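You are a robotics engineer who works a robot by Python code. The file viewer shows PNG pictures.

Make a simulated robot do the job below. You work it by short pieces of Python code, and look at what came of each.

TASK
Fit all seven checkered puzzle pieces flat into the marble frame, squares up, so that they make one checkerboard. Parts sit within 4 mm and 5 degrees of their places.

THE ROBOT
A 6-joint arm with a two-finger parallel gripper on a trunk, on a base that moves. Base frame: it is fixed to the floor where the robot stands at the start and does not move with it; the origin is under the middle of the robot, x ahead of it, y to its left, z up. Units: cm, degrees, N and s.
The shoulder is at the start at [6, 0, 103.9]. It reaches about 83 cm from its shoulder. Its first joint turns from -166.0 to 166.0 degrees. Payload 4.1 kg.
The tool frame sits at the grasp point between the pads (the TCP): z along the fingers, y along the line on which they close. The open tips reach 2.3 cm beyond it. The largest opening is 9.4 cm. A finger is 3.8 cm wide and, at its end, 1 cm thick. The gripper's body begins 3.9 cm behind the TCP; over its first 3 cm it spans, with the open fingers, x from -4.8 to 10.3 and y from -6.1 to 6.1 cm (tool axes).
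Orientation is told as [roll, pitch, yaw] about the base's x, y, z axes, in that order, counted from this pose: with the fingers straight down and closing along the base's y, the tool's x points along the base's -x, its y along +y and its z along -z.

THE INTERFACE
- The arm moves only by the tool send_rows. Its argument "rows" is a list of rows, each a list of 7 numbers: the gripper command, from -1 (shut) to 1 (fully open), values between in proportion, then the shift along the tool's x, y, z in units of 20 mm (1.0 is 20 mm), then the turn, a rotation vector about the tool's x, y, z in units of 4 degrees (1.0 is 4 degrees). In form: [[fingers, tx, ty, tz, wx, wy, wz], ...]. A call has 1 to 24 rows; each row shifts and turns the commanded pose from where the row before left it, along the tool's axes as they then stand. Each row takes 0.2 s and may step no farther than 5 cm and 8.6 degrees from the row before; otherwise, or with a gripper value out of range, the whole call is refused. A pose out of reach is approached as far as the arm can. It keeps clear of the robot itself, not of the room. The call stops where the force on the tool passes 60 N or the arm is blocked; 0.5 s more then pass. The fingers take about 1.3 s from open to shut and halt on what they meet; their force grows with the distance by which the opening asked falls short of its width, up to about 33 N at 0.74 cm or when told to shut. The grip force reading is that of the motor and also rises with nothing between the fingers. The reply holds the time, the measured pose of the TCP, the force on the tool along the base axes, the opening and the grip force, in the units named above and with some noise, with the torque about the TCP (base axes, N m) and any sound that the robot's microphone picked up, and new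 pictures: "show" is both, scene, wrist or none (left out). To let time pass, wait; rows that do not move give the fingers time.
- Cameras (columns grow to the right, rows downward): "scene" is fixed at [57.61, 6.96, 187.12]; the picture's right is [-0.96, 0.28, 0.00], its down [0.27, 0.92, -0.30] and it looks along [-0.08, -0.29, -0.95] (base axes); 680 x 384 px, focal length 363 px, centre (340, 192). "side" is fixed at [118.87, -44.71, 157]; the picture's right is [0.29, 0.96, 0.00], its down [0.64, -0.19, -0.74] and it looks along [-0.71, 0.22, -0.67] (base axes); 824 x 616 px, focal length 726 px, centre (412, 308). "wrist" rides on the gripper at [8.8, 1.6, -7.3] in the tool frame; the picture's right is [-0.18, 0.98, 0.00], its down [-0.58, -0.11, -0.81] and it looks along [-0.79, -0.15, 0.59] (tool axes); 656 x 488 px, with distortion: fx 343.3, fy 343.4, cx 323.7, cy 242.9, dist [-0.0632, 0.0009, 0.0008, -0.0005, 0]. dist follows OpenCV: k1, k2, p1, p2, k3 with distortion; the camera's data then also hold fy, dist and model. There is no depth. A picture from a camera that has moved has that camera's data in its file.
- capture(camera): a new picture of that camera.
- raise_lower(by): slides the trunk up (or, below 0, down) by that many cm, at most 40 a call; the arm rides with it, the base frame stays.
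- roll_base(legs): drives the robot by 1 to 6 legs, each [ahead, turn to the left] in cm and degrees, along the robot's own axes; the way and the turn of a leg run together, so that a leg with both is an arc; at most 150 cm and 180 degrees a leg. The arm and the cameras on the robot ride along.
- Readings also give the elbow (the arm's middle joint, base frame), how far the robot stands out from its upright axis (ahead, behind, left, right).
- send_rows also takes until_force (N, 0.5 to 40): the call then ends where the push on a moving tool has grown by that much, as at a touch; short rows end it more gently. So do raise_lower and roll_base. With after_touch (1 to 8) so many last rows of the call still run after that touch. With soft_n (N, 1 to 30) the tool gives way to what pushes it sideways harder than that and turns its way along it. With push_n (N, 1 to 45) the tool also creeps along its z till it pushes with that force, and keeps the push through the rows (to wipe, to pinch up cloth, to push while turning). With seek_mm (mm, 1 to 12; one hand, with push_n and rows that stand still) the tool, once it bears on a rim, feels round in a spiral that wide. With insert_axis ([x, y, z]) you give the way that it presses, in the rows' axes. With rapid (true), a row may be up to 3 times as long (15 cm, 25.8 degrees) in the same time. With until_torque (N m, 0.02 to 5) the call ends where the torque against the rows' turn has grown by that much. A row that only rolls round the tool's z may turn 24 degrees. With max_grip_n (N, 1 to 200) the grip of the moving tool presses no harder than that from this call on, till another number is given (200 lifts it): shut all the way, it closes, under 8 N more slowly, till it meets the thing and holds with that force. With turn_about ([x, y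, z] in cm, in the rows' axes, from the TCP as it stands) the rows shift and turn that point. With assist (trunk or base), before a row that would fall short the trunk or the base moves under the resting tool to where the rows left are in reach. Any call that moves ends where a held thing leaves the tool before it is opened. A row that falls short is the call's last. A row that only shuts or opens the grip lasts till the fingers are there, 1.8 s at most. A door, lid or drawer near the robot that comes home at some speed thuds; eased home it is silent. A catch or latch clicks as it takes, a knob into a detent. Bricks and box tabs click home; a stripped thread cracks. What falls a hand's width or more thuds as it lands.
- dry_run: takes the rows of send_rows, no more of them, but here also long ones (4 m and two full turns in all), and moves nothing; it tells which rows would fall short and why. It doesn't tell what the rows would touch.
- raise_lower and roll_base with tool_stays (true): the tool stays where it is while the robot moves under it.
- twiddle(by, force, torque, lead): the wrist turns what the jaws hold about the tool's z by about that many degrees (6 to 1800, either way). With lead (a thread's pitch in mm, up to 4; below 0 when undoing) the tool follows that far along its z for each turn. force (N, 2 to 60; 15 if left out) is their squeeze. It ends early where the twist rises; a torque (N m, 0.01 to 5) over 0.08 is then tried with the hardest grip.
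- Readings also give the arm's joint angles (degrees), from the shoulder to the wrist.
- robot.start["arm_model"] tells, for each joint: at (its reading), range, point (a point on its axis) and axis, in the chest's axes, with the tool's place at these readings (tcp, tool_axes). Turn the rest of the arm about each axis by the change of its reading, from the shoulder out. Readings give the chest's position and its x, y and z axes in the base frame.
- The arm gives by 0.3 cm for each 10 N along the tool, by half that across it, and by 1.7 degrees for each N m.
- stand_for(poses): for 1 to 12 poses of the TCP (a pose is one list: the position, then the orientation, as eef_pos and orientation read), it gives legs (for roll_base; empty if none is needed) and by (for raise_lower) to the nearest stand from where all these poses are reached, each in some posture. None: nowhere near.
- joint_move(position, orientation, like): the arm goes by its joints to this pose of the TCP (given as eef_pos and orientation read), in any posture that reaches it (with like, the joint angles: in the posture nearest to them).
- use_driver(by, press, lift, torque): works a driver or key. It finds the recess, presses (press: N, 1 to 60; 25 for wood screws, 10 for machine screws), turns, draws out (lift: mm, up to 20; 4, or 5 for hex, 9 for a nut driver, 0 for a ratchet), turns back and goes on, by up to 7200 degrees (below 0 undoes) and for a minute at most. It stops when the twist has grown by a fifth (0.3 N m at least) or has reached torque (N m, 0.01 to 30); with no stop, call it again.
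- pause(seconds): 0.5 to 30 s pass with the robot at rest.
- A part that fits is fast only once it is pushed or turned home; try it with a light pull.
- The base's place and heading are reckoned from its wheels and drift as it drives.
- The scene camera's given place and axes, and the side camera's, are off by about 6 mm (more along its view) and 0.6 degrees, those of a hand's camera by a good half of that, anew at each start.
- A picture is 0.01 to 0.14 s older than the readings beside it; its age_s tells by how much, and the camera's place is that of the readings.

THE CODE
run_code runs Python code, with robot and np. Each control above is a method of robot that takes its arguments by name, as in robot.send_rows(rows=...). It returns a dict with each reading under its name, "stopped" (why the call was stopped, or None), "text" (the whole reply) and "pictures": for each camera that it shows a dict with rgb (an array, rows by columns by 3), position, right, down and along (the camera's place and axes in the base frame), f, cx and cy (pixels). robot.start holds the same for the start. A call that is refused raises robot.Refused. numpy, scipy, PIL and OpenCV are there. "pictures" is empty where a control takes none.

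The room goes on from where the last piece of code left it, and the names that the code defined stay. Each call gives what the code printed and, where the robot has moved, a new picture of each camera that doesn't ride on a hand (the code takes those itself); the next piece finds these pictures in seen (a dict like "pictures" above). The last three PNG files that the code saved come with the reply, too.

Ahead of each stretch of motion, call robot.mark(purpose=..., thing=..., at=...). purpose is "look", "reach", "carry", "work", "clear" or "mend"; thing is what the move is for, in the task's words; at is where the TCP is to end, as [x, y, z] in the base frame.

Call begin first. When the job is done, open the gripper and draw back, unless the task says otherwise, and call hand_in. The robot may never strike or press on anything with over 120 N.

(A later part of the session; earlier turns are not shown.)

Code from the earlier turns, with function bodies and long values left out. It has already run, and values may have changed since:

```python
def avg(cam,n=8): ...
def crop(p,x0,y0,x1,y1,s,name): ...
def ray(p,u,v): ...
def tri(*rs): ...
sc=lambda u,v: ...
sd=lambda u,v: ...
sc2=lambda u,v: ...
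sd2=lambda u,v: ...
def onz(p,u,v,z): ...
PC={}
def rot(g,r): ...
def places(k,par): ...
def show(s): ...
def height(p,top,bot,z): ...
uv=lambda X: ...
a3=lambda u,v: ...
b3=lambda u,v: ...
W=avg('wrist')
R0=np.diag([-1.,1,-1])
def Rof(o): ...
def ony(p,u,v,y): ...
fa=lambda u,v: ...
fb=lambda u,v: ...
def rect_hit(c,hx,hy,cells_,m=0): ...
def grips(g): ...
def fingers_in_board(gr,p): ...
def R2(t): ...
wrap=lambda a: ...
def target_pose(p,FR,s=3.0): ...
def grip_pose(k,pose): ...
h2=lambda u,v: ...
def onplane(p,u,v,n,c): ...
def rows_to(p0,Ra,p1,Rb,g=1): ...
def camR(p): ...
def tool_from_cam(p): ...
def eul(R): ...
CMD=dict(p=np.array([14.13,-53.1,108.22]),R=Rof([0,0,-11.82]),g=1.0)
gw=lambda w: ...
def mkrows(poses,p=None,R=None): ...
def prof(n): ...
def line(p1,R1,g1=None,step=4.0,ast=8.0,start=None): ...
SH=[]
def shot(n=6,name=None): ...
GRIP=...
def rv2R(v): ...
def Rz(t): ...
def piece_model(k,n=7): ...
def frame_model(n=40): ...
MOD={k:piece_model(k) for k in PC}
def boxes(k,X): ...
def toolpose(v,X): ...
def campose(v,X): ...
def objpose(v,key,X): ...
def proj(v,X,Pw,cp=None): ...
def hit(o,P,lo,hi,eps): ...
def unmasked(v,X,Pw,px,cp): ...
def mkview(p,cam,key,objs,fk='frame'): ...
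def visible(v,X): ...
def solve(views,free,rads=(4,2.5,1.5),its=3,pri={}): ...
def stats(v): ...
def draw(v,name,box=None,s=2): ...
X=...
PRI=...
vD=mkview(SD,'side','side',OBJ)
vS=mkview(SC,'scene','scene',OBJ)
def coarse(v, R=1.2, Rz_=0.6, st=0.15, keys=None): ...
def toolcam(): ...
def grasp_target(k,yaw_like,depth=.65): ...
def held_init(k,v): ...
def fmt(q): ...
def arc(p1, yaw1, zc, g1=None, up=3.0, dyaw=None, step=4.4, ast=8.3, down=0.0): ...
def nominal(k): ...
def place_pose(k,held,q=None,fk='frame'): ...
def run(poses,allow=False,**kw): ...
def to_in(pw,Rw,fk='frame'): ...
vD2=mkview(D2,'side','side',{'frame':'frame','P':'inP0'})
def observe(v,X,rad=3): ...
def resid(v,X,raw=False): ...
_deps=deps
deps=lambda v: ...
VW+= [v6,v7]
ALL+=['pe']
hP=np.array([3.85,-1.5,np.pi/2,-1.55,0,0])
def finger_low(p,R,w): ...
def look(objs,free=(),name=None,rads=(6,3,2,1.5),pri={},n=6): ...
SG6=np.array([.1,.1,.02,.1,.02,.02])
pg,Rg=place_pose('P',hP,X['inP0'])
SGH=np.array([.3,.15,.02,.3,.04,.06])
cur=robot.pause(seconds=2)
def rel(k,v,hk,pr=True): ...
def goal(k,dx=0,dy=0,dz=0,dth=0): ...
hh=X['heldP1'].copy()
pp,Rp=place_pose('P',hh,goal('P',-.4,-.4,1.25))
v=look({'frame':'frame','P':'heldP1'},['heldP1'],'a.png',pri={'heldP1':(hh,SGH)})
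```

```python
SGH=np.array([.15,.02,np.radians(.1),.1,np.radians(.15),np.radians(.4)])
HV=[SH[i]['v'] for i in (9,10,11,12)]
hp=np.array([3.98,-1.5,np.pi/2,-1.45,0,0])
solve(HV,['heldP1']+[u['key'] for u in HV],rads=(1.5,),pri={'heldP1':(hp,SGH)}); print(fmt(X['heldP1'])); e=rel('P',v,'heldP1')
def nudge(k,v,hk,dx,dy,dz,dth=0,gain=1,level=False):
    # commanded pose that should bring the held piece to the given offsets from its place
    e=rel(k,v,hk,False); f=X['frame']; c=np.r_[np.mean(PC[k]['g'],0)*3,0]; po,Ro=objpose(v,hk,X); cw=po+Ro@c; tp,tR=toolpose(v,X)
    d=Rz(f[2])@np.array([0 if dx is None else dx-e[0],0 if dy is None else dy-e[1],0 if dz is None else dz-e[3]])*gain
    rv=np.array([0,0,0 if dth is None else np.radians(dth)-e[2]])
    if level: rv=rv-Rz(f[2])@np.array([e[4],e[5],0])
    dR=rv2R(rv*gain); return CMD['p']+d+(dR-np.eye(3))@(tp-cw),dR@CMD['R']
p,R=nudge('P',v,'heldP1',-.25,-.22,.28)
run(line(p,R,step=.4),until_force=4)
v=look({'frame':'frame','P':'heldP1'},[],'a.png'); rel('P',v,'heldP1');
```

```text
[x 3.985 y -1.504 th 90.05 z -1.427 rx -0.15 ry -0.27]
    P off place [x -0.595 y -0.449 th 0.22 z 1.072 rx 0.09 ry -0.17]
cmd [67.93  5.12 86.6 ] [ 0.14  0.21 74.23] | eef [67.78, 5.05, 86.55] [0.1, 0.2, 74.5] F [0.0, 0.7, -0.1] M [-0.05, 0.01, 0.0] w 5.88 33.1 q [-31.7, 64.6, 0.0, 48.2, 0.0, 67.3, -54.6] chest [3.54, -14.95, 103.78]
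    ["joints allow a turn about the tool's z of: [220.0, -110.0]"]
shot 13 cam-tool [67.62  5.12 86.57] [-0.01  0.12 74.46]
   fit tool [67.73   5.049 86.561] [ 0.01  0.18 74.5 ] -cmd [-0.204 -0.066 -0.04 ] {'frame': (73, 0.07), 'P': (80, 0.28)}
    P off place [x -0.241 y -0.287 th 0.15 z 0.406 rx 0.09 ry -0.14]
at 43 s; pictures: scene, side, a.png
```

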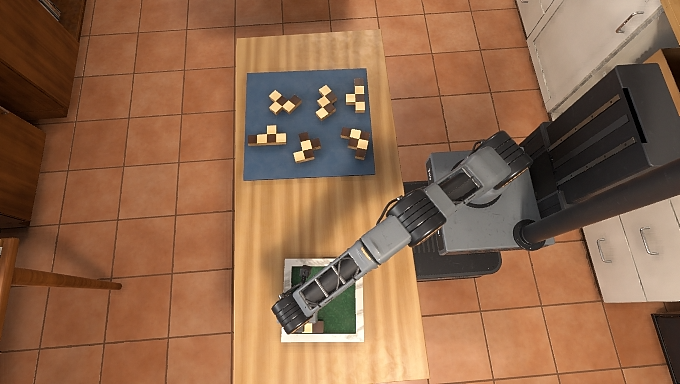

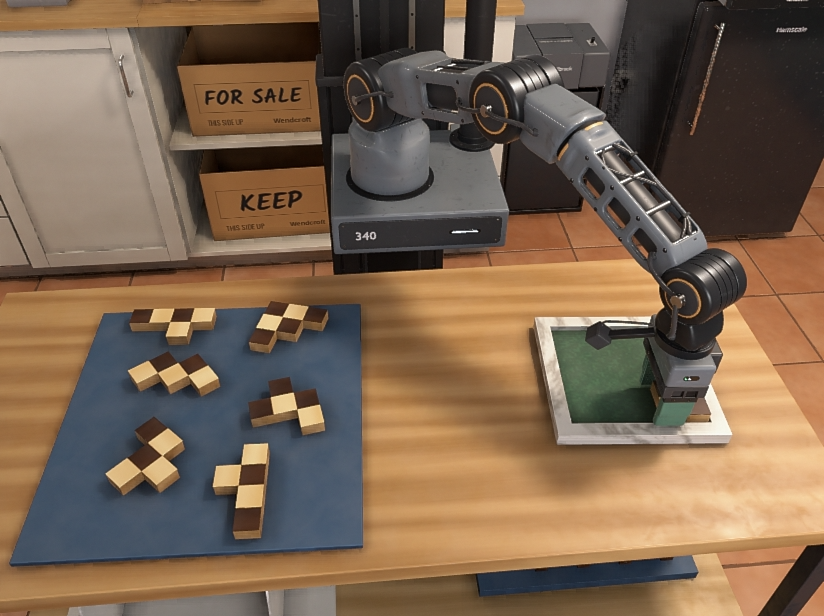

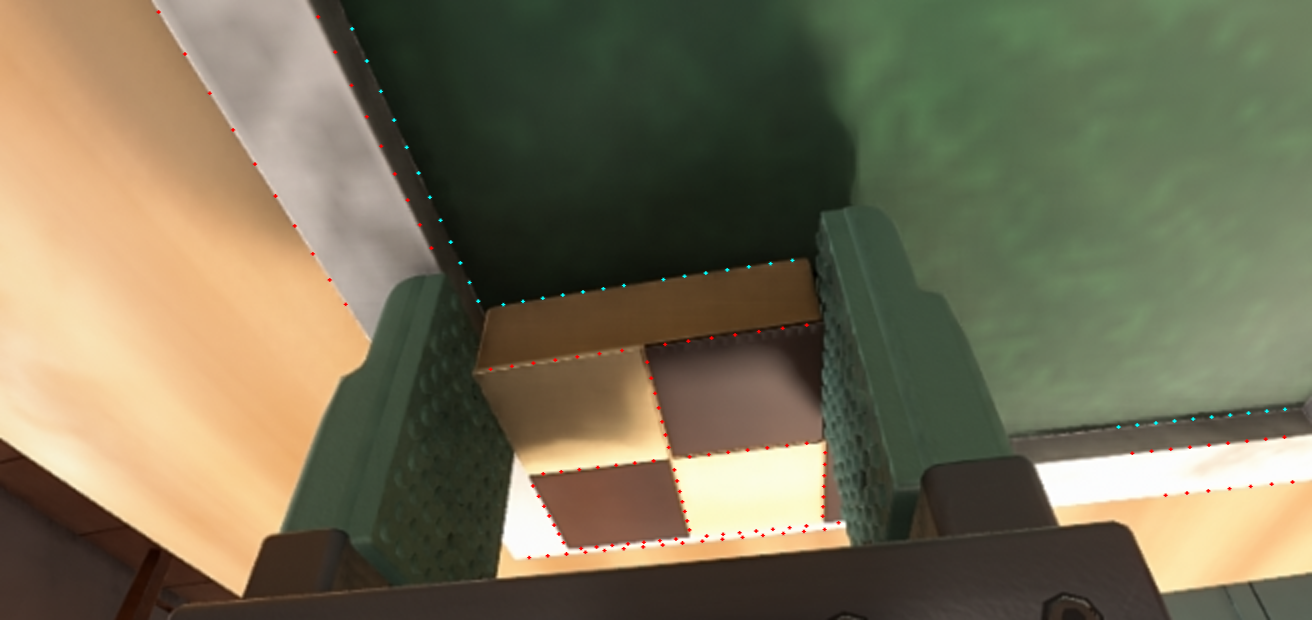

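```python
def still(n=3): return [(CMD['p'].copy(),CMD['R'],CMD['g'])]*n
def withstill(path,n=3): return path+[path[-1]]*n
def ff(r):
    F=np.array(r.get('mean force',r['wrist_force'])); print('    force in frame axes',(Rz(X['frame'][2]).T@F).round(2))
p,R=nudge('P',v,'heldP1',.05,.05,.18)
r=run(withstill(line(p,R,step=.15)),until_force=5,allow=True); ff(r)
v=look({'frame':'frame','P':'heldP1'},[],'a.png'); rel('P',v,'heldP1');
```

```text
cmd [68.3   5.36 86.37] [ 0.14  0.21 74.08] | eef [68.28, 5.29, 86.4] [0.2, 0.3, 74.2] F [-2.1, 0.3, 0.6] M [-0.02, 0.04, -0.02] w 5.88 32.6 q [-31.7, 66.4, 0.0, 45.1, 0.0, 68.9, -54.4] chest [3.5, -14.95, 103.79]
    ['mean force: [-2.63, -0.23, 0.25]', "joints allow a turn about the tool's z of: [220.0, -110.0]"]
    force in frame axes [-2.47 -0.93  0.25]
shot 14 cam-tool [68.04  5.31 86.33] [ 0.2   0.36 74.38]
   fit tool [68.085  5.304 86.354] [ 0.19  0.34 74.29] -cmd [-0.211 -0.056 -0.02 ] {'frame': (71, 0.14), 'P': (79, 0.28)}
    P off place [x 0.039 y 0.055 th -0.06 z 0.195 rx -0.07 ry 0.04]
at 45 s; pictures: scene, side, a.png
```

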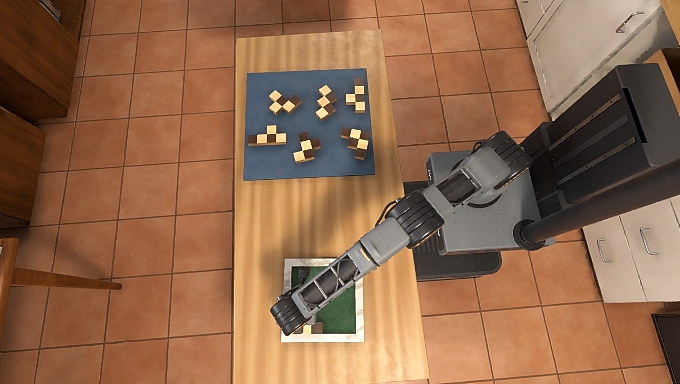

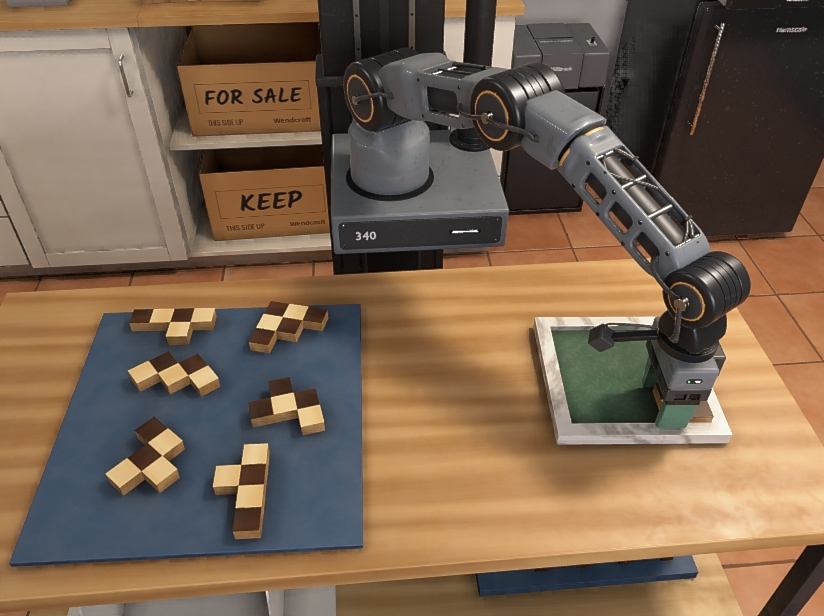

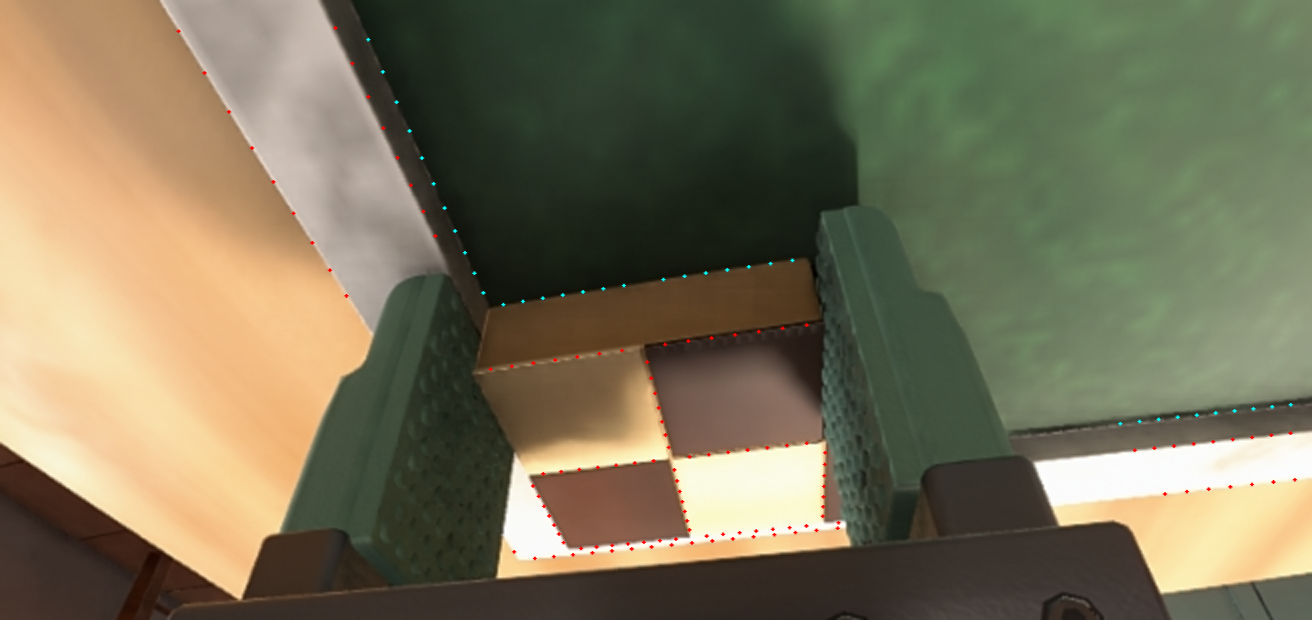

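```python
p=CMD['p']+[-.02,0,-.13]
run([(p,CMD['R'],-1)],quiet=True)
robot.mark(purpose='clear',thing='P-shaped checkered puzzle piece',at=(p+[-2,-1.5,5]).round(1).tolist())
R=CMD['R']; g=gw(7.3)
run([(p,R,g),(p+[0,0,.5],R,g),(p+[0,0,1.8],R,g),(p+[-.8,-.6,3.7],R,g),(p+[-2,-1.5,5],R,g)])
SGI=np.array([.2,.2,.02,.01,.001,.001]); SGF=np.array([.2,.2,.02,.2,.02,.02])
IN={'frame':'frame','P':'inP'}; X['inP']=goal('P',.04,.05); PRI['inP']=(nominal('P'),SGI)
v=look(IN,['inP'],'a.png'); rel('P',v,'inP');
def predict_info(k,flip,dz,placed):
    ax,w,c=GRIP[k]; th=(-np.pi/2 if ax==0 else 0)+np.pi*flip; o=-R2(th)@np.array(c); h=np.array([o[0],o[1],th,-1.47,0,0]); X['heldT']=h
    p,R=place_pose(k,h,goal(k,0,0,dz)); objs={'frame':'frame',k:'heldT'}
    for q in placed: X['inT'+q]=nominal(q); objs[q]='inT'+q
    u=dict(p=dict(W,w=w),cam='wrist',key='T',objs=objs,im=v['im'],fk='frame',tp=p,tR=R); X['T']=np.zeros(6); vis=visible(u,X)
    H=np.diag(1/np.r_[[.06]*3,[np.radians(.1)]*3]**2)
    for q,(idx,px,nr,tg) in vis.items():
        if q==k: continue
        po,Ro=objpose(u,objs[q],X); Pw=(MOD[q]['A'][idx]@X[MOD[q]['dk']])@Ro.T+po; J=[]
        for i in range(6):
            X['T'][i]=1e-5; J.append(((proj(u,X,Pw)-px)*nr).sum(1)/1e-5); X['T'][i]=0
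        J=np.array(J); H+=J@J.T
    s_=np.sqrt(np.diag(np.linalg.inv(H))); print(k,'yaw %.0f'%eul(R)[2],dz,{q:len(a[0]) for q,a in vis.items()},s_[:3].round(3),np.degrees(s_[5]).round(2))
order=['P','S','Fb','W','Ya','Fa','Yb']
for i,k in enumerate(order):
    for fl in (0,1):
        for dz in (2.0,.3): predict_info(k,fl,dz,order[:i])
```

```text
cmd [66.28  3.86 91.24] [ 0.14  0.21 74.08] | eef [66.11, 4.0, 91.19] [0.0, 0.1, 74.3] F [-0.2, -0.1, 0.7] M [0.0, 0.0, -0.03] w 7.26 0.0 q [-31.3, 55.5, 0.0, 57.1, -0.1, 67.5, -54.8] chest [3.54, -14.95, 103.78]
    ["joints allow a turn about the tool's z of: [220.0, -110.0]"]
shot 15 cam-tool [66.04  4.01 91.2 ] [-0.05  0.18 74.28]
   fit tool [66.069  4.014 91.265] [ 0.03  0.12 74.36] -cmd [-0.208  0.153  0.021] {'frame': (118, 0.16), 'P': (120, 0.32)}
    inP [x 7.548 y 7.654 th 180.07 z 0.007 rx -0.01 ry 0.01]
    P off place [x 0.050 y 0.151 th 0.07 z 0.007 rx -0.01 ry 0.01]
P yaw -106 2.0 {'frame': 63, 'P': 96} [0.019 0.015 0.022] 0.09
P yaw -106 0.3 {'frame': 63, 'P': 87} [0.014 0.012 0.021] 0.08
P yaw 74 2.0 {'frame': 71, 'P': 89} [0.02  0.034 0.025] 0.08
P yaw 74 0.3 {'frame': 69, 'P': 89} [0.025 0.041 0.028] 0.08
S yaw -106 2.0 {'frame': 88, 'S': 113} [0.018 0.031 0.02 ] 0.09
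S yaw -106 0.3 {'frame': 77, 'S': 110, 'P': 7} [0.014 0.011 0.014] 0.09
S yaw 74 2.0 {'frame': 61, 'S': 115, 'P': 6} [0.02  0.049 0.019] 0.07
S yaw 74 0.3 {'frame': 31, 'S': 115, 'P': 4} [0.022 0.058 0.019] 0.08
Fb yaw -16 2.0 {'frame': 126, 'Fb': 42, 'P': 2} [0.013 0.011 0.024] 0.06
Fb yaw -16 0.3 {'frame': 98, 'Fb': 42, 'P': 1} [0.011 0.011 0.022] 0.07
Fb yaw 164 2.0 {'frame': 79, 'Fb': 61} [0.035 0.028 0.037] 0.08
Fb yaw 164 0.3 {'frame': 81, 'Fb': 59, 'P': 2} [0.015 0.019 0.021] 0.08
W yaw 74 2.0 {'frame': 134, 'W': 76, 'S': 26} [0.018 0.007 0.017] 0.05
W yaw 74 0.3 {'frame': 96, 'W': 60, 'S': 18} [0.018 0.009 0.017] 0.05
W yaw -106 2.0 {'frame': 62, 'W': 100, 'S': 17} [0.01  0.016 0.021] 0.06
W yaw -106 0.3 {'frame': 67, 'W': 83, 'S': 27} [0.007 0.01  0.014] 0.07
Ya yaw 74 2.0 {'frame': 35, 'Ya': 58, 'P': 49, 'S': 52, 'Fb': 36, 'W': 61} [0.01  0.013 0.013] 0.06
Ya yaw 74 0.3 {'frame': 21, 'Ya': 58, 'P': 32, 'S': 42, 'Fb': 30, 'W': 53} [0.01  0.013 0.013] 0.07
Ya yaw -106 2.0 {'frame': 41, 'Ya': 51, 'S': 34, 'Fb': 36, 'W': 103} [0.009 0.012 0.012] 0.05
Ya yaw -106 0.3 {'frame': 31, 'Ya': 51, 'S': 14, 'Fb': 43, 'W': 67} [0.007 0.013 0.01 ] 0.05
Fa yaw -106 2.0 {'frame': 51, 'Fa': 72, 'S': 3, 'W': 65, 'Ya': 13} [0.01  0.012 0.011] 0.06
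Fa yaw -106 0.3 {'frame': 66, 'Fa': 62, 'S': 1, 'W': 62, 'Ya': 21} [0.007 0.007 0.008] 0.05
Fa yaw 74 2.0 {'frame': 76, 'Fa': 88, 'S': 27, 'Fb': 1, 'W': 72, 'Ya': 34} [0.008 0.009 0.012] 0.04
Fa yaw 74 0.3 {'frame': 71, 'Fa': 79, 'S': 25, 'W': 58, 'Ya': 24} [0.007 0.008 0.011] 0.05
Yb yaw 164 2.0 {'frame': 31, 'Yb': 101, 'P': 9, 'S': 40, 'Fb': 59, 'W': 49, 'Ya': 21, 'Fa': 25} [0.007 0.008 0.011] 0.04
Yb yaw 164 0.3 {'frame': 17, 'Yb': 80, 'P': 1, 'S': 36, 'Fb': 49, 'W': 50, 'Ya': 11, 'Fa': 20} [0.006 0.007 0.01 ] 0.04
Yb yaw -16 2.0 {'frame': 20, 'Yb': 99, 'P': 32, 'S': 27, 'Fb': 47, 'W': 51, 'Ya': 4, 'Fa': 49} [0.009 0.006 0.009] 0.04
Yb yaw -16 0.3 {'frame': 11, 'Yb': 78, 'P': 9, 'S': 13, 'Fb': 29, 'W': 35, 'Ya': 1, 'Fa': 53} [0.008 0.005 0.008] 0.04
at 47 s; pictures: scene, side, a.png
```

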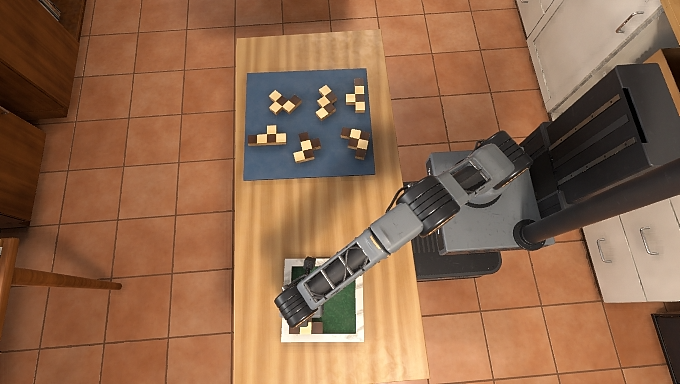

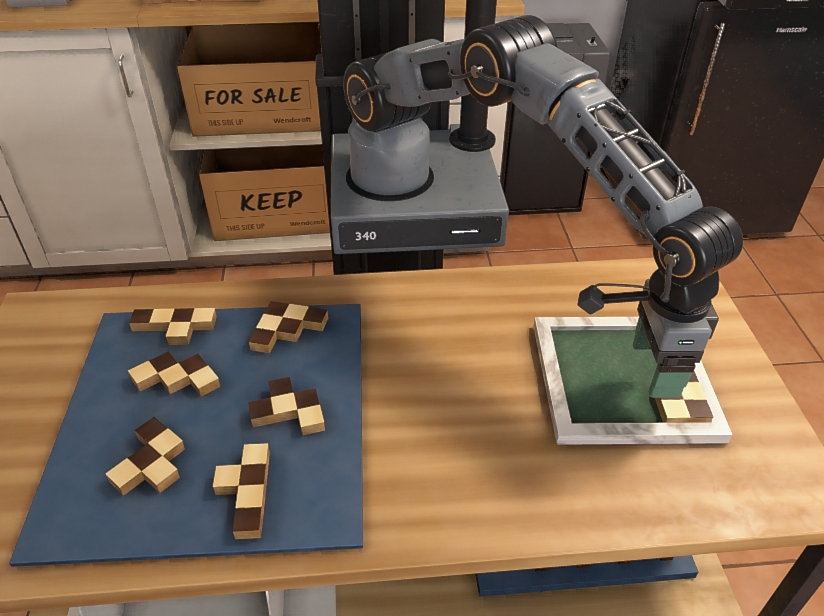

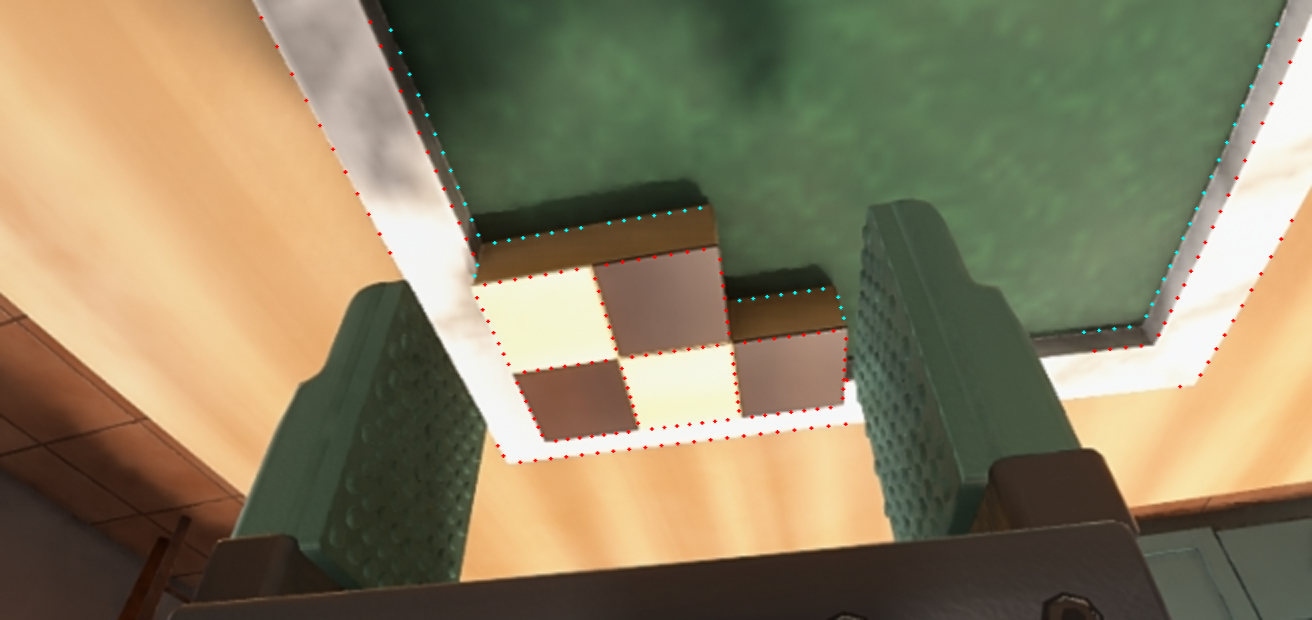

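```python
X['zi']=np.array([X['pd'][2]-X['fd'][2]])
def objpose(v,key,X):
    q=X[key]
    if key.startswith('held'):
        p,R=toolpose(v,X); R=R@R0; return p+R@q[[0,1,3]],R@rv2R([q[4],q[5],0])@Rz(q[2])
    if key.startswith('in'):
        f=X[v['fk']]; R=Rz(f[2]); return f[[0,1,3]]+R@np.array([q[0],q[1],q[3]+X['zi'][0]]),R@rv2R([q[4],q[5],0])@Rz(q[2])
    if key.startswith('frame'): return q[[0,1,3]],Rz(q[2])
    return np.array([q[0],q[1],X['zt'][0]]),Rz(q[2])
def to_in(pw,Rw,fk='frame'):
    f=X[fk]; R=Rz(f[2]); t=R.T@(pw-f[[0,1,3]]); M=R.T@Rw; n=M[:,2]; ax=np.cross([0,0,1],n); s_=np.linalg.norm(ax); rv=ax*np.arcsin(s_)/max(s_,1e-9); M=rv2R(rv).T@M
    return np.array([t[0],t[1],np.arctan2(M[1,0],M[0,0]),t[2]-X['zi'][0],rv[0],rv[1]])
def place_pose(k,held,q=None,fk='frame'):
    q=nominal(k) if q is None else q; f=X[fk]; R=Rz(f[2]); p=f[[0,1,3]]+R@np.array([q[0],q[1],q[3]+X['zi'][0]]); Rp=R@rv2R([q[4],q[5],0])@Rz(q[2])
    Rh=Rp@(rv2R([held[4],held[5],0])@Rz(held[2])).T; return p-Rh@held[[0,1,3]],Rh@R0
deps=lambda v:_deps(v)|{'pe','zi'}
SGI=np.array([.2,.2,.02,.002,.0005,.0005]); PRI['inP']=(nominal('P'),SGI); PRI['heldP1']=(hp,np.array([.3,.01,np.radians(.05),.3,np.radians(.1),np.radians(.4)]))
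D3=avg('side',6); vD3=mkview(D3,'side','side',IN); vD3['mask']=lambda px:~((px[:,0]>570)&(px[:,1]<322)|(px[:,0]>630)&(px[:,1]<402)&(px[:,0]<715)); vD3['wt']=.7
observe(vD3,X,2); print(stats(vD3))
VA=VW+[SH[i]['v'] for i in (8,9,12,13,15)]
PRI['he']=(np.array([-.78,-.14,.33,0,0,0]),np.r_[.06,.05,.005,[np.radians(.4)]*3])
ALL+=['zi','K']
sd_=solve([vD,vS,vD2,vD3]+VA,ALL+[u['key'] for u in VA]+['inP0','inP','heldP1'],rads=(2,1.5,1.2),its=3)
for k in ('he','K','zt','zi','pd','pe','fd','frame','b_wrist'): print(k,X[k].round(4),sd_[k].round(3))
for u in VA: print(X[u['key']].round(3),stats(u))
rel('P',v,'inP'); print(fmt(X['heldP1'])); crop(D3,630,360,745,455,9,'a.png'); crop(SH[15],220,90,440,240,5,'b.png')
```

```text
{'frame': (232, 0.1), 'P': (43, 0.34)}
he [-0.7083 -0.135   0.3301  0.0005 -0.003  -0.0039] [0.034 0.018 0.005 0.001 0.002 0.001]
K [-0.307   0.2186 -0.7308] [0.511 0.456 0.712]
zt [84.3917] [0.039]
zi [0.9907] [0.033]
pd [3.0007 0.0271 1.7212] [0.002 0.004 0.012]
pe [ 0.0536  0.0233  0.024  -0.0201  0.033  -0.0186  0.0309  0.0289  0.0115 -0.0081] [0.011 0.011 0.006 0.003 0.008 0.008 0.017 0.023 0.023 0.017]
fd [18.0315 22.0631  0.7966  1.7319] [0.041 0.041 0.024 0.059]
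frame [61.3169  3.4866 -0.2729 83.7907] [0.027 0.034 0.001 0.039]
b_wrist [0.1278] [0.042]
[ 0.022  0.057  0.015  0.001 -0.001  0.001] {'Ya': (142, 0.08), 'W': (155, 0.06), 'Fa': (19, 0.25), 'Fb': (81, 0.11), 'Yb': (24, 0.22)}
[ 0.027 -0.038  0.012 -0.    -0.    -0.   ] {'Ya': (92, 0.09), 'W': (134, 0.11), 'Fa': (107, 0.13), 'Fb': (121, 0.08), 'Yb': (85, 0.04)}
[-0.063  0.006 -0.001  0.     0.    -0.001] {'Ya': (55, 0.18), 'S': (22, 0.24), 'W': (69, 0.14), 'Fa': (113, 0.16), 'Fb': (128, 0.12), 'Yb': (134, 0.07), 'P': (112, 0.11)}
[ 0.029  0.014  0.012  0.001 -0.     0.   ] {'S': (33, 0.32), 'Fa': (64, 0.16), 'Yb': (116, 0.28), 'P': (109, 0.21)}
[-0.01   0.008 -0.048 -0.     0.001  0.001] {'S': (4, 0.4), 'Fa': (54, 0.21), 'Yb': (7, 0.18), 'P': (103, 0.24)}
[-0.033 -0.037 -0.054 -0.     0.     0.   ] {'frame': (136, 0.1), 'P': (107, 0.17)}
[ 0.047  0.003  0.019  0.    -0.001 -0.   ] {'frame': (138, 0.08)}
[-0.072  0.002 -0.037 -0.     0.001 -0.   ] {'frame': (76, 0.1), 'P': (109, 0.22)}
[ 0.039  0.008  0.051  0.    -0.    -0.   ] {'frame': (28, 0.08), 'P': (78, 0.21)}
[-0.017  0.013 -0.023 -0.    -0.    -0.   ] {'frame': (63, 0.11), 'P': (85, 0.17)}
[ 0.04  -0.038 -0.009 -0.    -0.     0.   ] {'frame': (72, 0.06), 'P': (80, 0.18)}
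[-0.008  0.001  0.06   0.001 -0.     0.   ] {'frame': (118, 0.11), 'P': (113, 0.18)}
    P off place [x 0.037 y 0.066 th 0.13 z 0.000 rx -0.00 ry 0.00]
[x 3.992 y -1.501 th 90.02 z -1.443 rx -0.06 ry 0.19]
at 47 s; pictures: a.png, b.png
```

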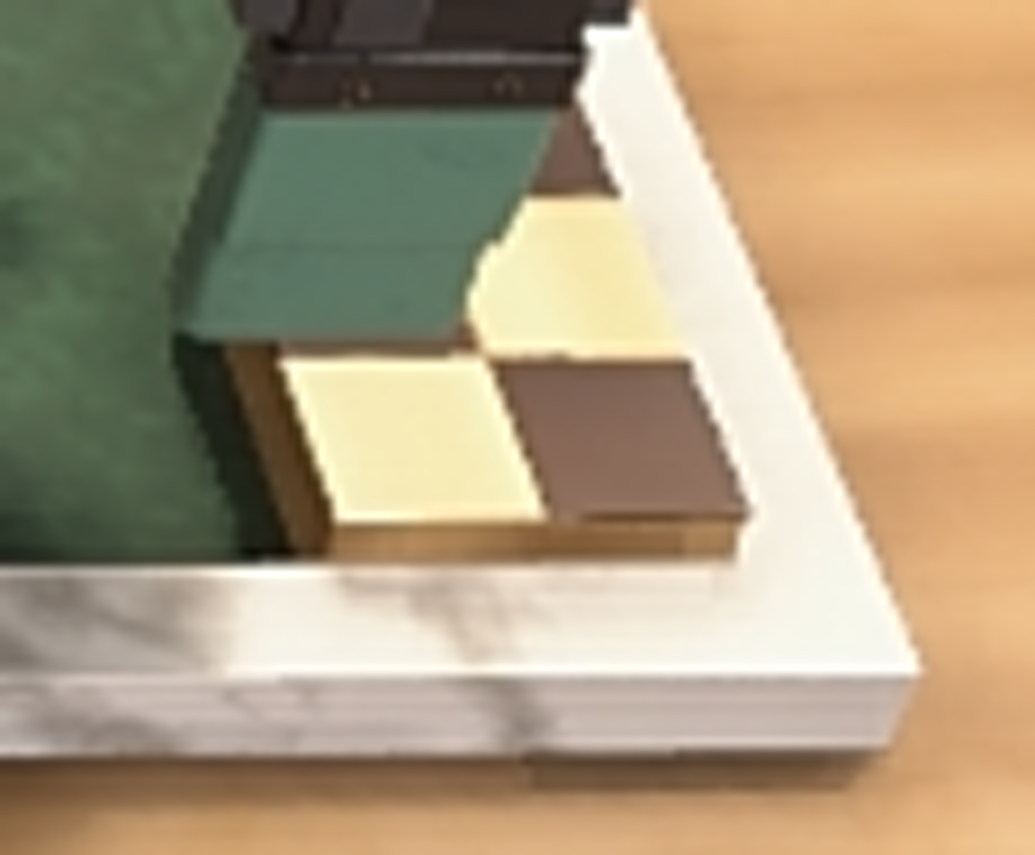

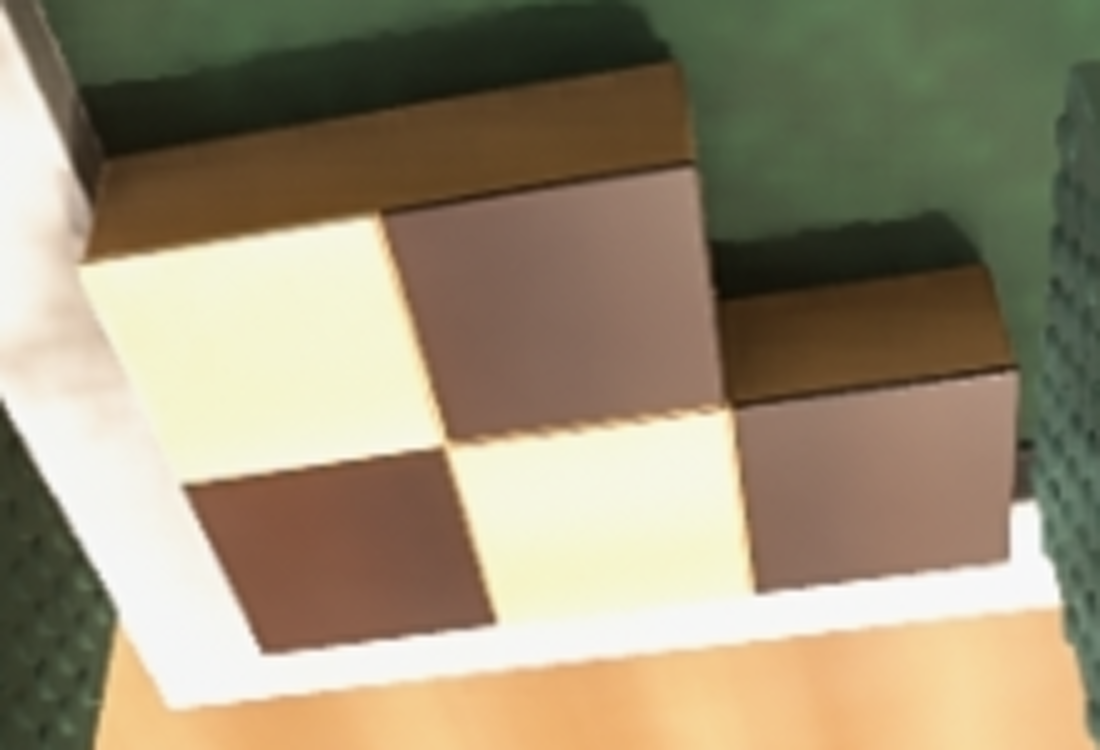

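```python
MAT={k:'mat'+k for k in PC if k!='P'}
NAME={'S':'staircase-shaped','Fb':'first F-shaped','W':'W-shaped','Ya':'first Y-shaped','Fa':'second F-shaped','Yb':'second Y-shaped'}
thing=lambda k:NAME[k]+' checkered puzzle piece'
def reach(k,yaw_like,dyaw=None,depth=.9,zc=92):
    p,yw=grasp_target(k,yaw_like,depth); print('grasp',p.round(2),round(yw,2))
    robot.mark(purpose='reach',thing=thing(k),at=p.round(1).tolist())
    d=wrap(yw-eul(CMD['R'])[2]); 
    if dyaw is not None: d+=360*round((dyaw-d)/360)
    path=arc(p+[0,0,2.4],yw,zc,gw(GRIP[k][1]+1.4),up=0,dyaw=d); t=robot.dry_run(rows=mkrows(path[:24]))['text']; print(len(path),t); assert t.startswith('every')
    run(path)
    return look(MAT,['mat'+k],'a.png',pri={'mat'+k:(X['mat'+k].copy(),np.array([.1,.1,.01]))})
GRIP['S']=(0,6,(1.5,3.9))
v=reach('S',61)
```

```text
grasp [ 39.05 -38.1   85.79] 61.31
14 every row is in reach
cmd [ 39.05 -38.1   88.19] [ 0.    0.   61.31] | eef [39.19, -38.36, 88.33] [-0.2, 0.0, 61.5] F [0.8, 0.2, -0.3] M [-0.02, 0.04, -0.01] w 7.26 0.1 q [25.0, 21.6, 0.0, 123.5, 0.0, 34.6, -98.2] chest [3.53, -14.96, 103.78]
    ["joints allow a turn about the tool's z of: [270.0, -70.0]"]
shot 16 cam-tool [ 38.99 -38.27  88.16] [-0.3  -0.   61.41]
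   fit tool [ 38.96  -38.359  88.27 ] [-0.18  0.02 61.39] -cmd [-0.094 -0.262  0.078] {'S': (109, 0.17), 'Fa': (80, 0.52)}
    matS [ 35.804 -40.788  -0.502]
at 50 s; pictures: scene, side, a.png
```

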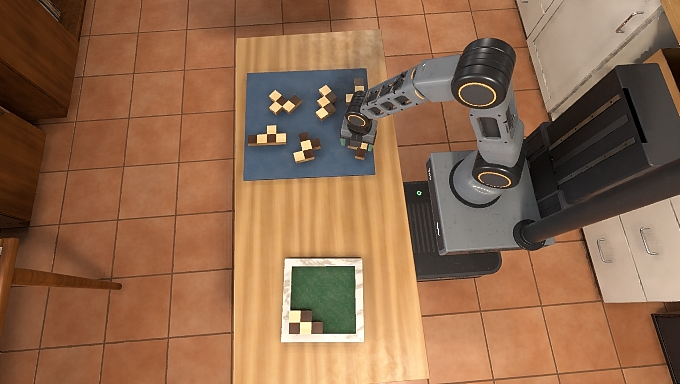

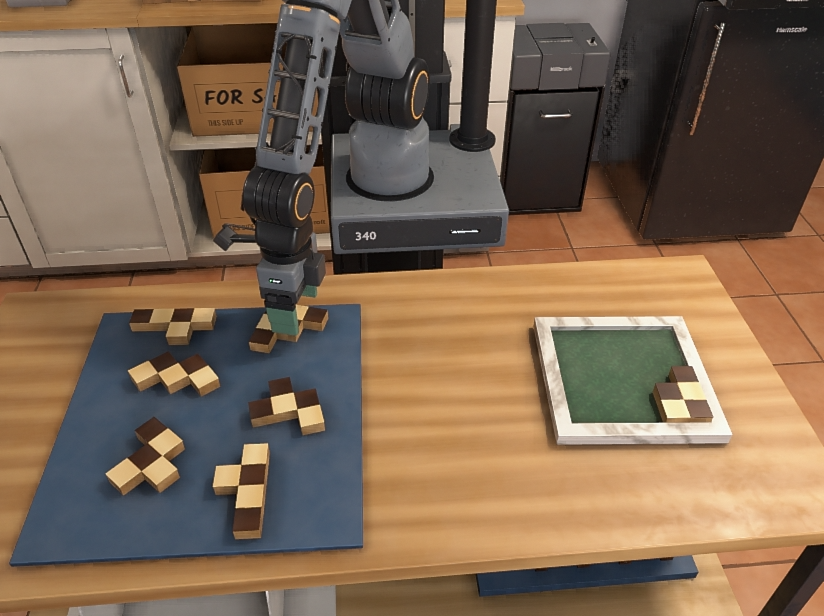

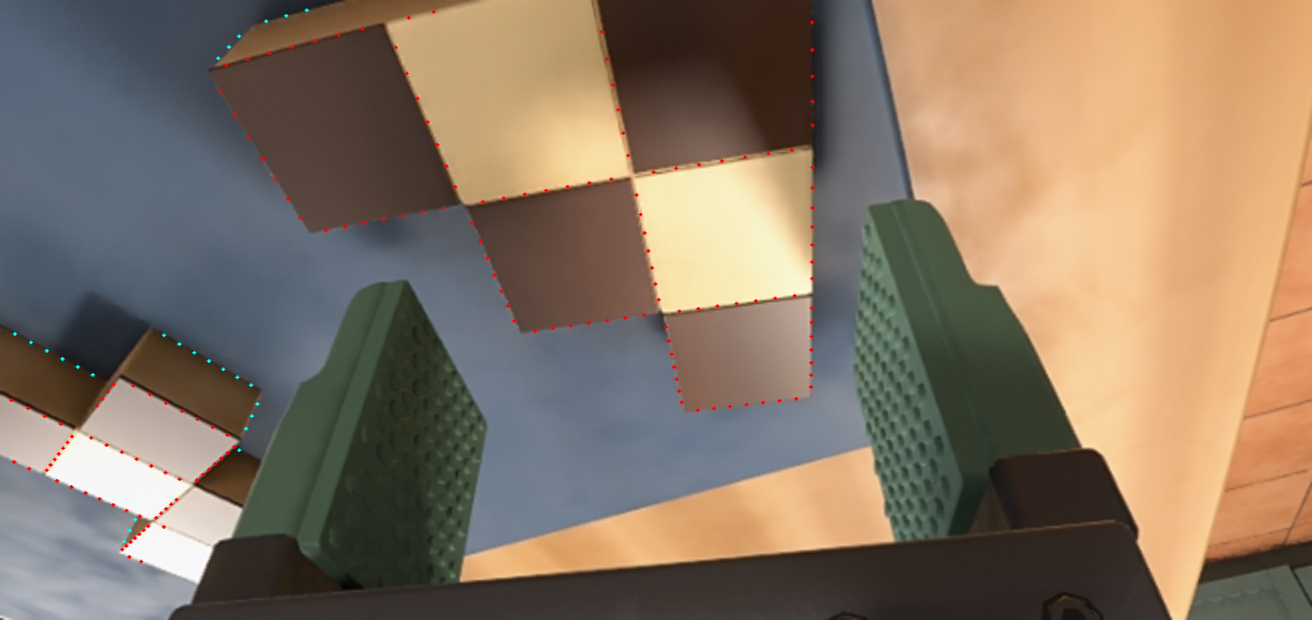

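```python
def grasp(k,v,depth=.9,lift=1.0):
    p,yw=grasp_target(k,eul(CMD['R'])[2],depth); tp,tR=toolpose(v,X); off=(CMD['p']-tp)*.6
    run(line(p+off,yw,step=1.3),quiet=True)
    u=look(MAT,[],None,n=2); h=held_init(k,u); print('expected',fmt(h))
    assert abs(2.3+h[3]-depth)<.16, 'depth'
    run([(CMD['p'],CMD['R'],-1)])
    robot.mark(purpose='carry',thing=thing(k),at=place_pose(k,h)[0].round(1).tolist())
    hk='held'+k; X[hk]=h.copy(); PRI[hk]=(h,np.array([.1,.01,np.radians(.05),.05,np.radians(.1),np.radians(.2)]))
    del MAT[k]
    run([(CMD['p']+[0,0,lift*f],CMD['R'],-1) for f in (.35,1)])
    return look(dict(MAT,**{k:hk}),[hk],'a.png')
v=grasp('S',v)
```

```text
shot 17 cam-tool [ 38.84 -38.03  85.84] [-0.31  0.14 61.34]
   fit tool [ 38.786 -38.028  85.734] [-0.25  0.12 61.42] -cmd [-0.265 -0.095 -0.011] {'S': (131, 0.3), 'Fa': (42, 0.38)}
expected [x -3.852 y 1.500 th -90.00 z -1.345 rx 0.00 ry 0.00]
cmd [ 39.05 -37.93  85.74] [ 0.    0.   61.25] | eef [38.95, -38.11, 85.74] [0.0, 0.2, 61.4] F [-0.6, -0.3, -0.2] M [0.0, 0.04, 0.01] w 5.88 32.6 q [24.7, 25.1, 0.0, 124.2, -0.2, 30.7, -97.7] chest [3.53, -14.96, 103.78]
    ['mean force: [0.08, -0.12, 0.28]', "joints allow a turn about the tool's z of: [270.0, -70.0]"]
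cmd [ 39.05 -37.93  86.74] [ 0.    0.   61.25] | eef [39.16, -38.05, 86.92] [0.0, 0.2, 61.4] F [0.3, 0.7, -0.6] M [0.0, -0.01, 0.02] w 5.88 32.9 q [24.6, 23.7, 0.0, 123.9, -0.2, 32.4, -97.6] chest [3.51, -14.95, 103.78]
    ["joints allow a turn about the tool's z of: [270.0, -70.0]"]
shot 18 cam-tool [ 38.95 -38.02  86.79] [-0.03  0.19 61.35]
   fit tool [ 38.962 -38.029  86.731] [ 0.03  0.19 61.35] -cmd [-0.09  -0.096 -0.014] {'Fa': (70, 0.34), 'S': (115, 0.25)}
    heldS [x -3.852 y 1.484 th -89.98 z -1.353 rx -0.03 ry -0.17]
at 53 s; pictures: scene, side, a.png
```

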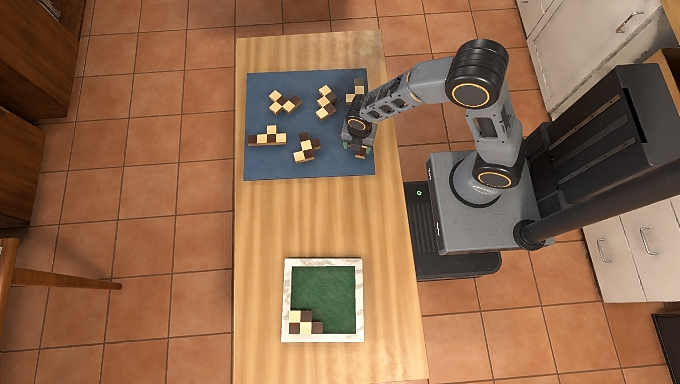

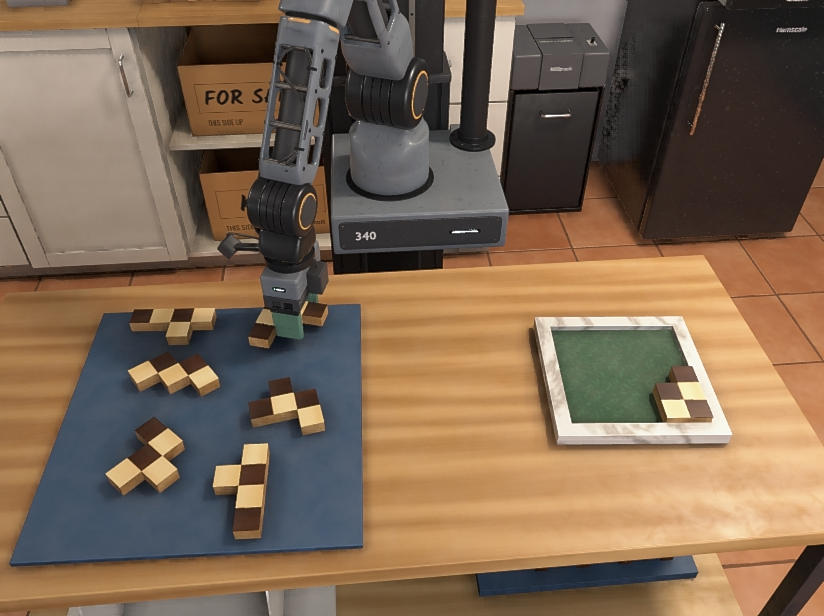

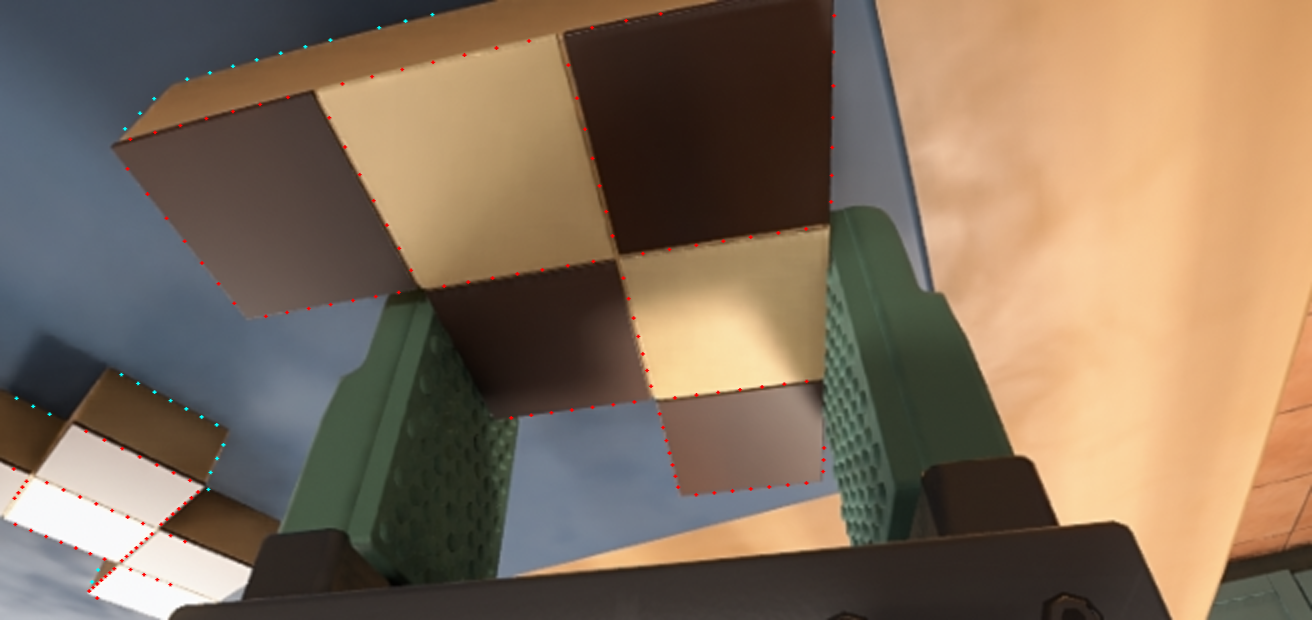

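```python
def carry(k,dx,dy,dz=2.4,dyaw=None,zc=89.4,up=1.7):
    hk='held'+k; h=X[hk].copy(); h[4:]=0; pp,Rp=place_pose(k,h,goal(k,dx,dy,dz)); yw=eul(Rp)[2]
    d=wrap(yw-eul(CMD['R'])[2])
    if dyaw is not None: d+=360*round((dyaw-d)/360)
    path=arc(pp,yw,zc,None,up=up,dyaw=d,step=3.8,ast=8.5)[1:]; t=robot.dry_run(rows=mkrows(path[:24]))['text']; print(len(path),d,t); assert t.startswith('every')
    if len(path)>24:
        path=arc(pp,yw,zc,None,up=up,dyaw=d,step=3.8,ast=abs(d)/20.1)[1:]; run(path,rapid=True)
    else: run(path)
    v=look(dict(IN,**{k:hk}),[hk],'a.png'); rel(k,v,hk); return v
v=carry('S',-.4,-.5)
```

```text
24 -166.89443478863393 every row is in reach
cmd [65.96 -0.77 88.53] [   0.      0.   -105.65] | eef [65.86, -0.74, 88.49] [-0.1, -0.2, -105.6] F [0.7, 0.8, 0.2] M [-0.01, 0.02, 0.01] w 5.88 33.0 q [-27.1, 53.8, 0.0, 65.2, -0.1, 61.2, 121.1] chest [3.54, -14.95, 103.78]
    ["joints allow a turn about the tool's z of: [50.0, -290.0]"]
shot 19 cam-tool [65.65 -0.64 88.48] [  -0.22   -0.21 -105.79]
   fit tool [65.743 -0.69  88.472] [  -0.14   -0.21 -105.68] -cmd [-0.213  0.083 -0.062] {'frame': (89, 0.15), 'S': (113, 0.16)}
    heldS [x -3.844 y 1.481 th -90.00 z -1.349 rx -0.04 ry -0.10]
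    S off place [x -0.632 y -0.490 th -0.05 z 2.340 rx -0.32 ry 0.18]
at 58 s; pictures: scene, side, a.png
```

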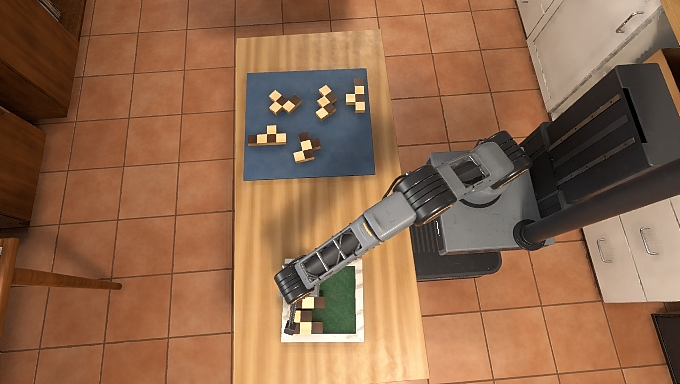

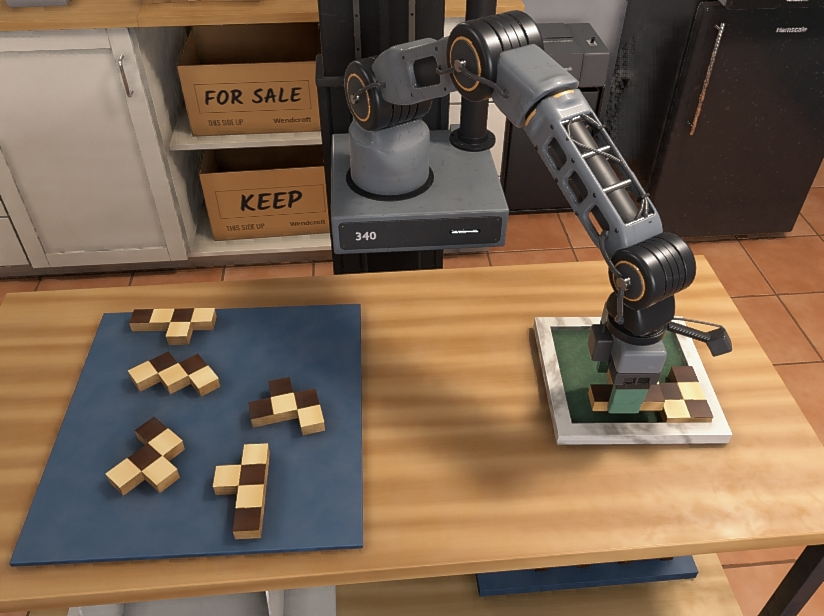

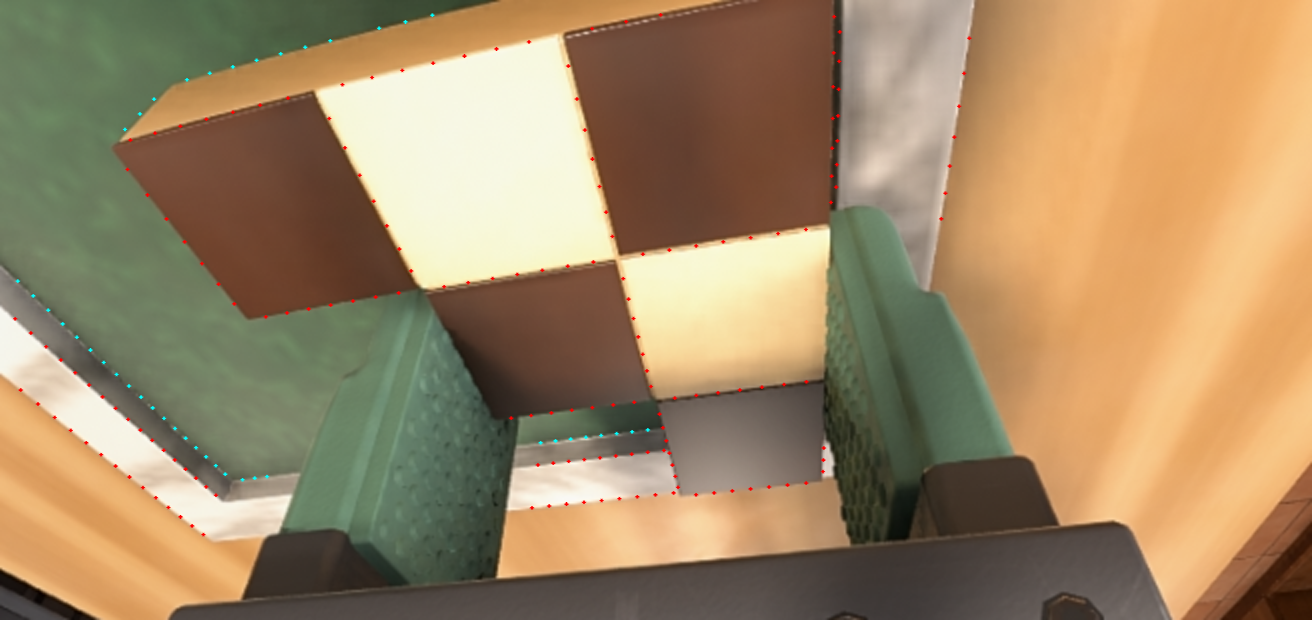

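```python
def step(k,v,dx,dy,dz,dth=0,st=.5,level=False,force=False,free=(),uf=5,name='a.png'):
    hk='held'+k; p,R=nudge(k,v,hk,dx,dy,dz,dth,level=level); path=line(p,R,step=st)
    r=run(withstill(path) if force else path,until_force=uf,allow=True); ff(r)
    v=look(dict(IN,**{k:hk}),list(free),name); v['e']=rel(k,v,hk); v['stop']=r['stopped']
    for f in free:
        if f.startswith('in'): rel(f[2:],v,f)
    return v
v=step('S',v,-.25,-.3,.4,level=True)
if not v['stop']: v=step('S',v,.04,-.08,.14,st=.15,force=True)
```

```text
cmd [66.37 -0.7  86.59] [   0.18    0.32 -105.6 ] | eef [66.34, -0.59, 86.58] [0.5, 0.3, -105.6] F [0.1, 1.1, -1.1] M [0.0, 0.02, -0.01] w 5.88 33.2 q [-27.0, 56.3, 0.0, 64.0, 0.1, 59.3, 120.8] chest [3.53, -14.96, 103.78]
    ["joints allow a turn about the tool's z of: [50.0, -290.0]"]
    force in frame axes [-0.2   1.09 -1.1 ]
shot 20 cam-tool [66.19 -0.68 86.7 ] [   0.38    0.34 -105.68]
   fit tool [66.287 -0.631 86.647] [   0.46    0.27 -105.61] -cmd [-0.084  0.068  0.062] {'frame': (65, 0.14), 'P': (3, 0.2), 'S': (113, 0.27)}
    S off place [x -0.113 y -0.276 th 0.02 z 0.526 rx 0.17 ry -0.42]
cmd [66.57 -0.55 86.2 ] [   0.18    0.32 -105.61] | eef [66.43, -0.49, 86.29] [0.5, 0.2, -105.6] F [-0.1, 1.0, -0.3] M [-0.02, 0.0, -0.03] w 5.88 32.4 q [-27.1, 56.9, 0.0, 63.5, 0.0, 59.2, 120.9] chest [3.53, -14.95, 103.78]
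    ['mean force: [-0.16, 0.08, 0.41]', "joints allow a turn about the tool's z of: [50.0, -290.0]"]
    force in frame axes [-0.18  0.03  0.41]
shot 21 cam-tool [66.3  -0.61 86.2 ] [   0.41    0.21 -105.65]
   fit tool [66.393 -0.463 86.268] [   0.43    0.18 -105.61] -cmd [-0.177  0.088  0.068] {'frame': (73, 0.08), 'P': (8, 0.15), 'S': (107, 0.26)}
    S off place [x -0.057 y -0.088 th 0.02 z 0.144 rx 0.07 ry -0.38]
at 62 s; pictures: scene, side, a.png
```

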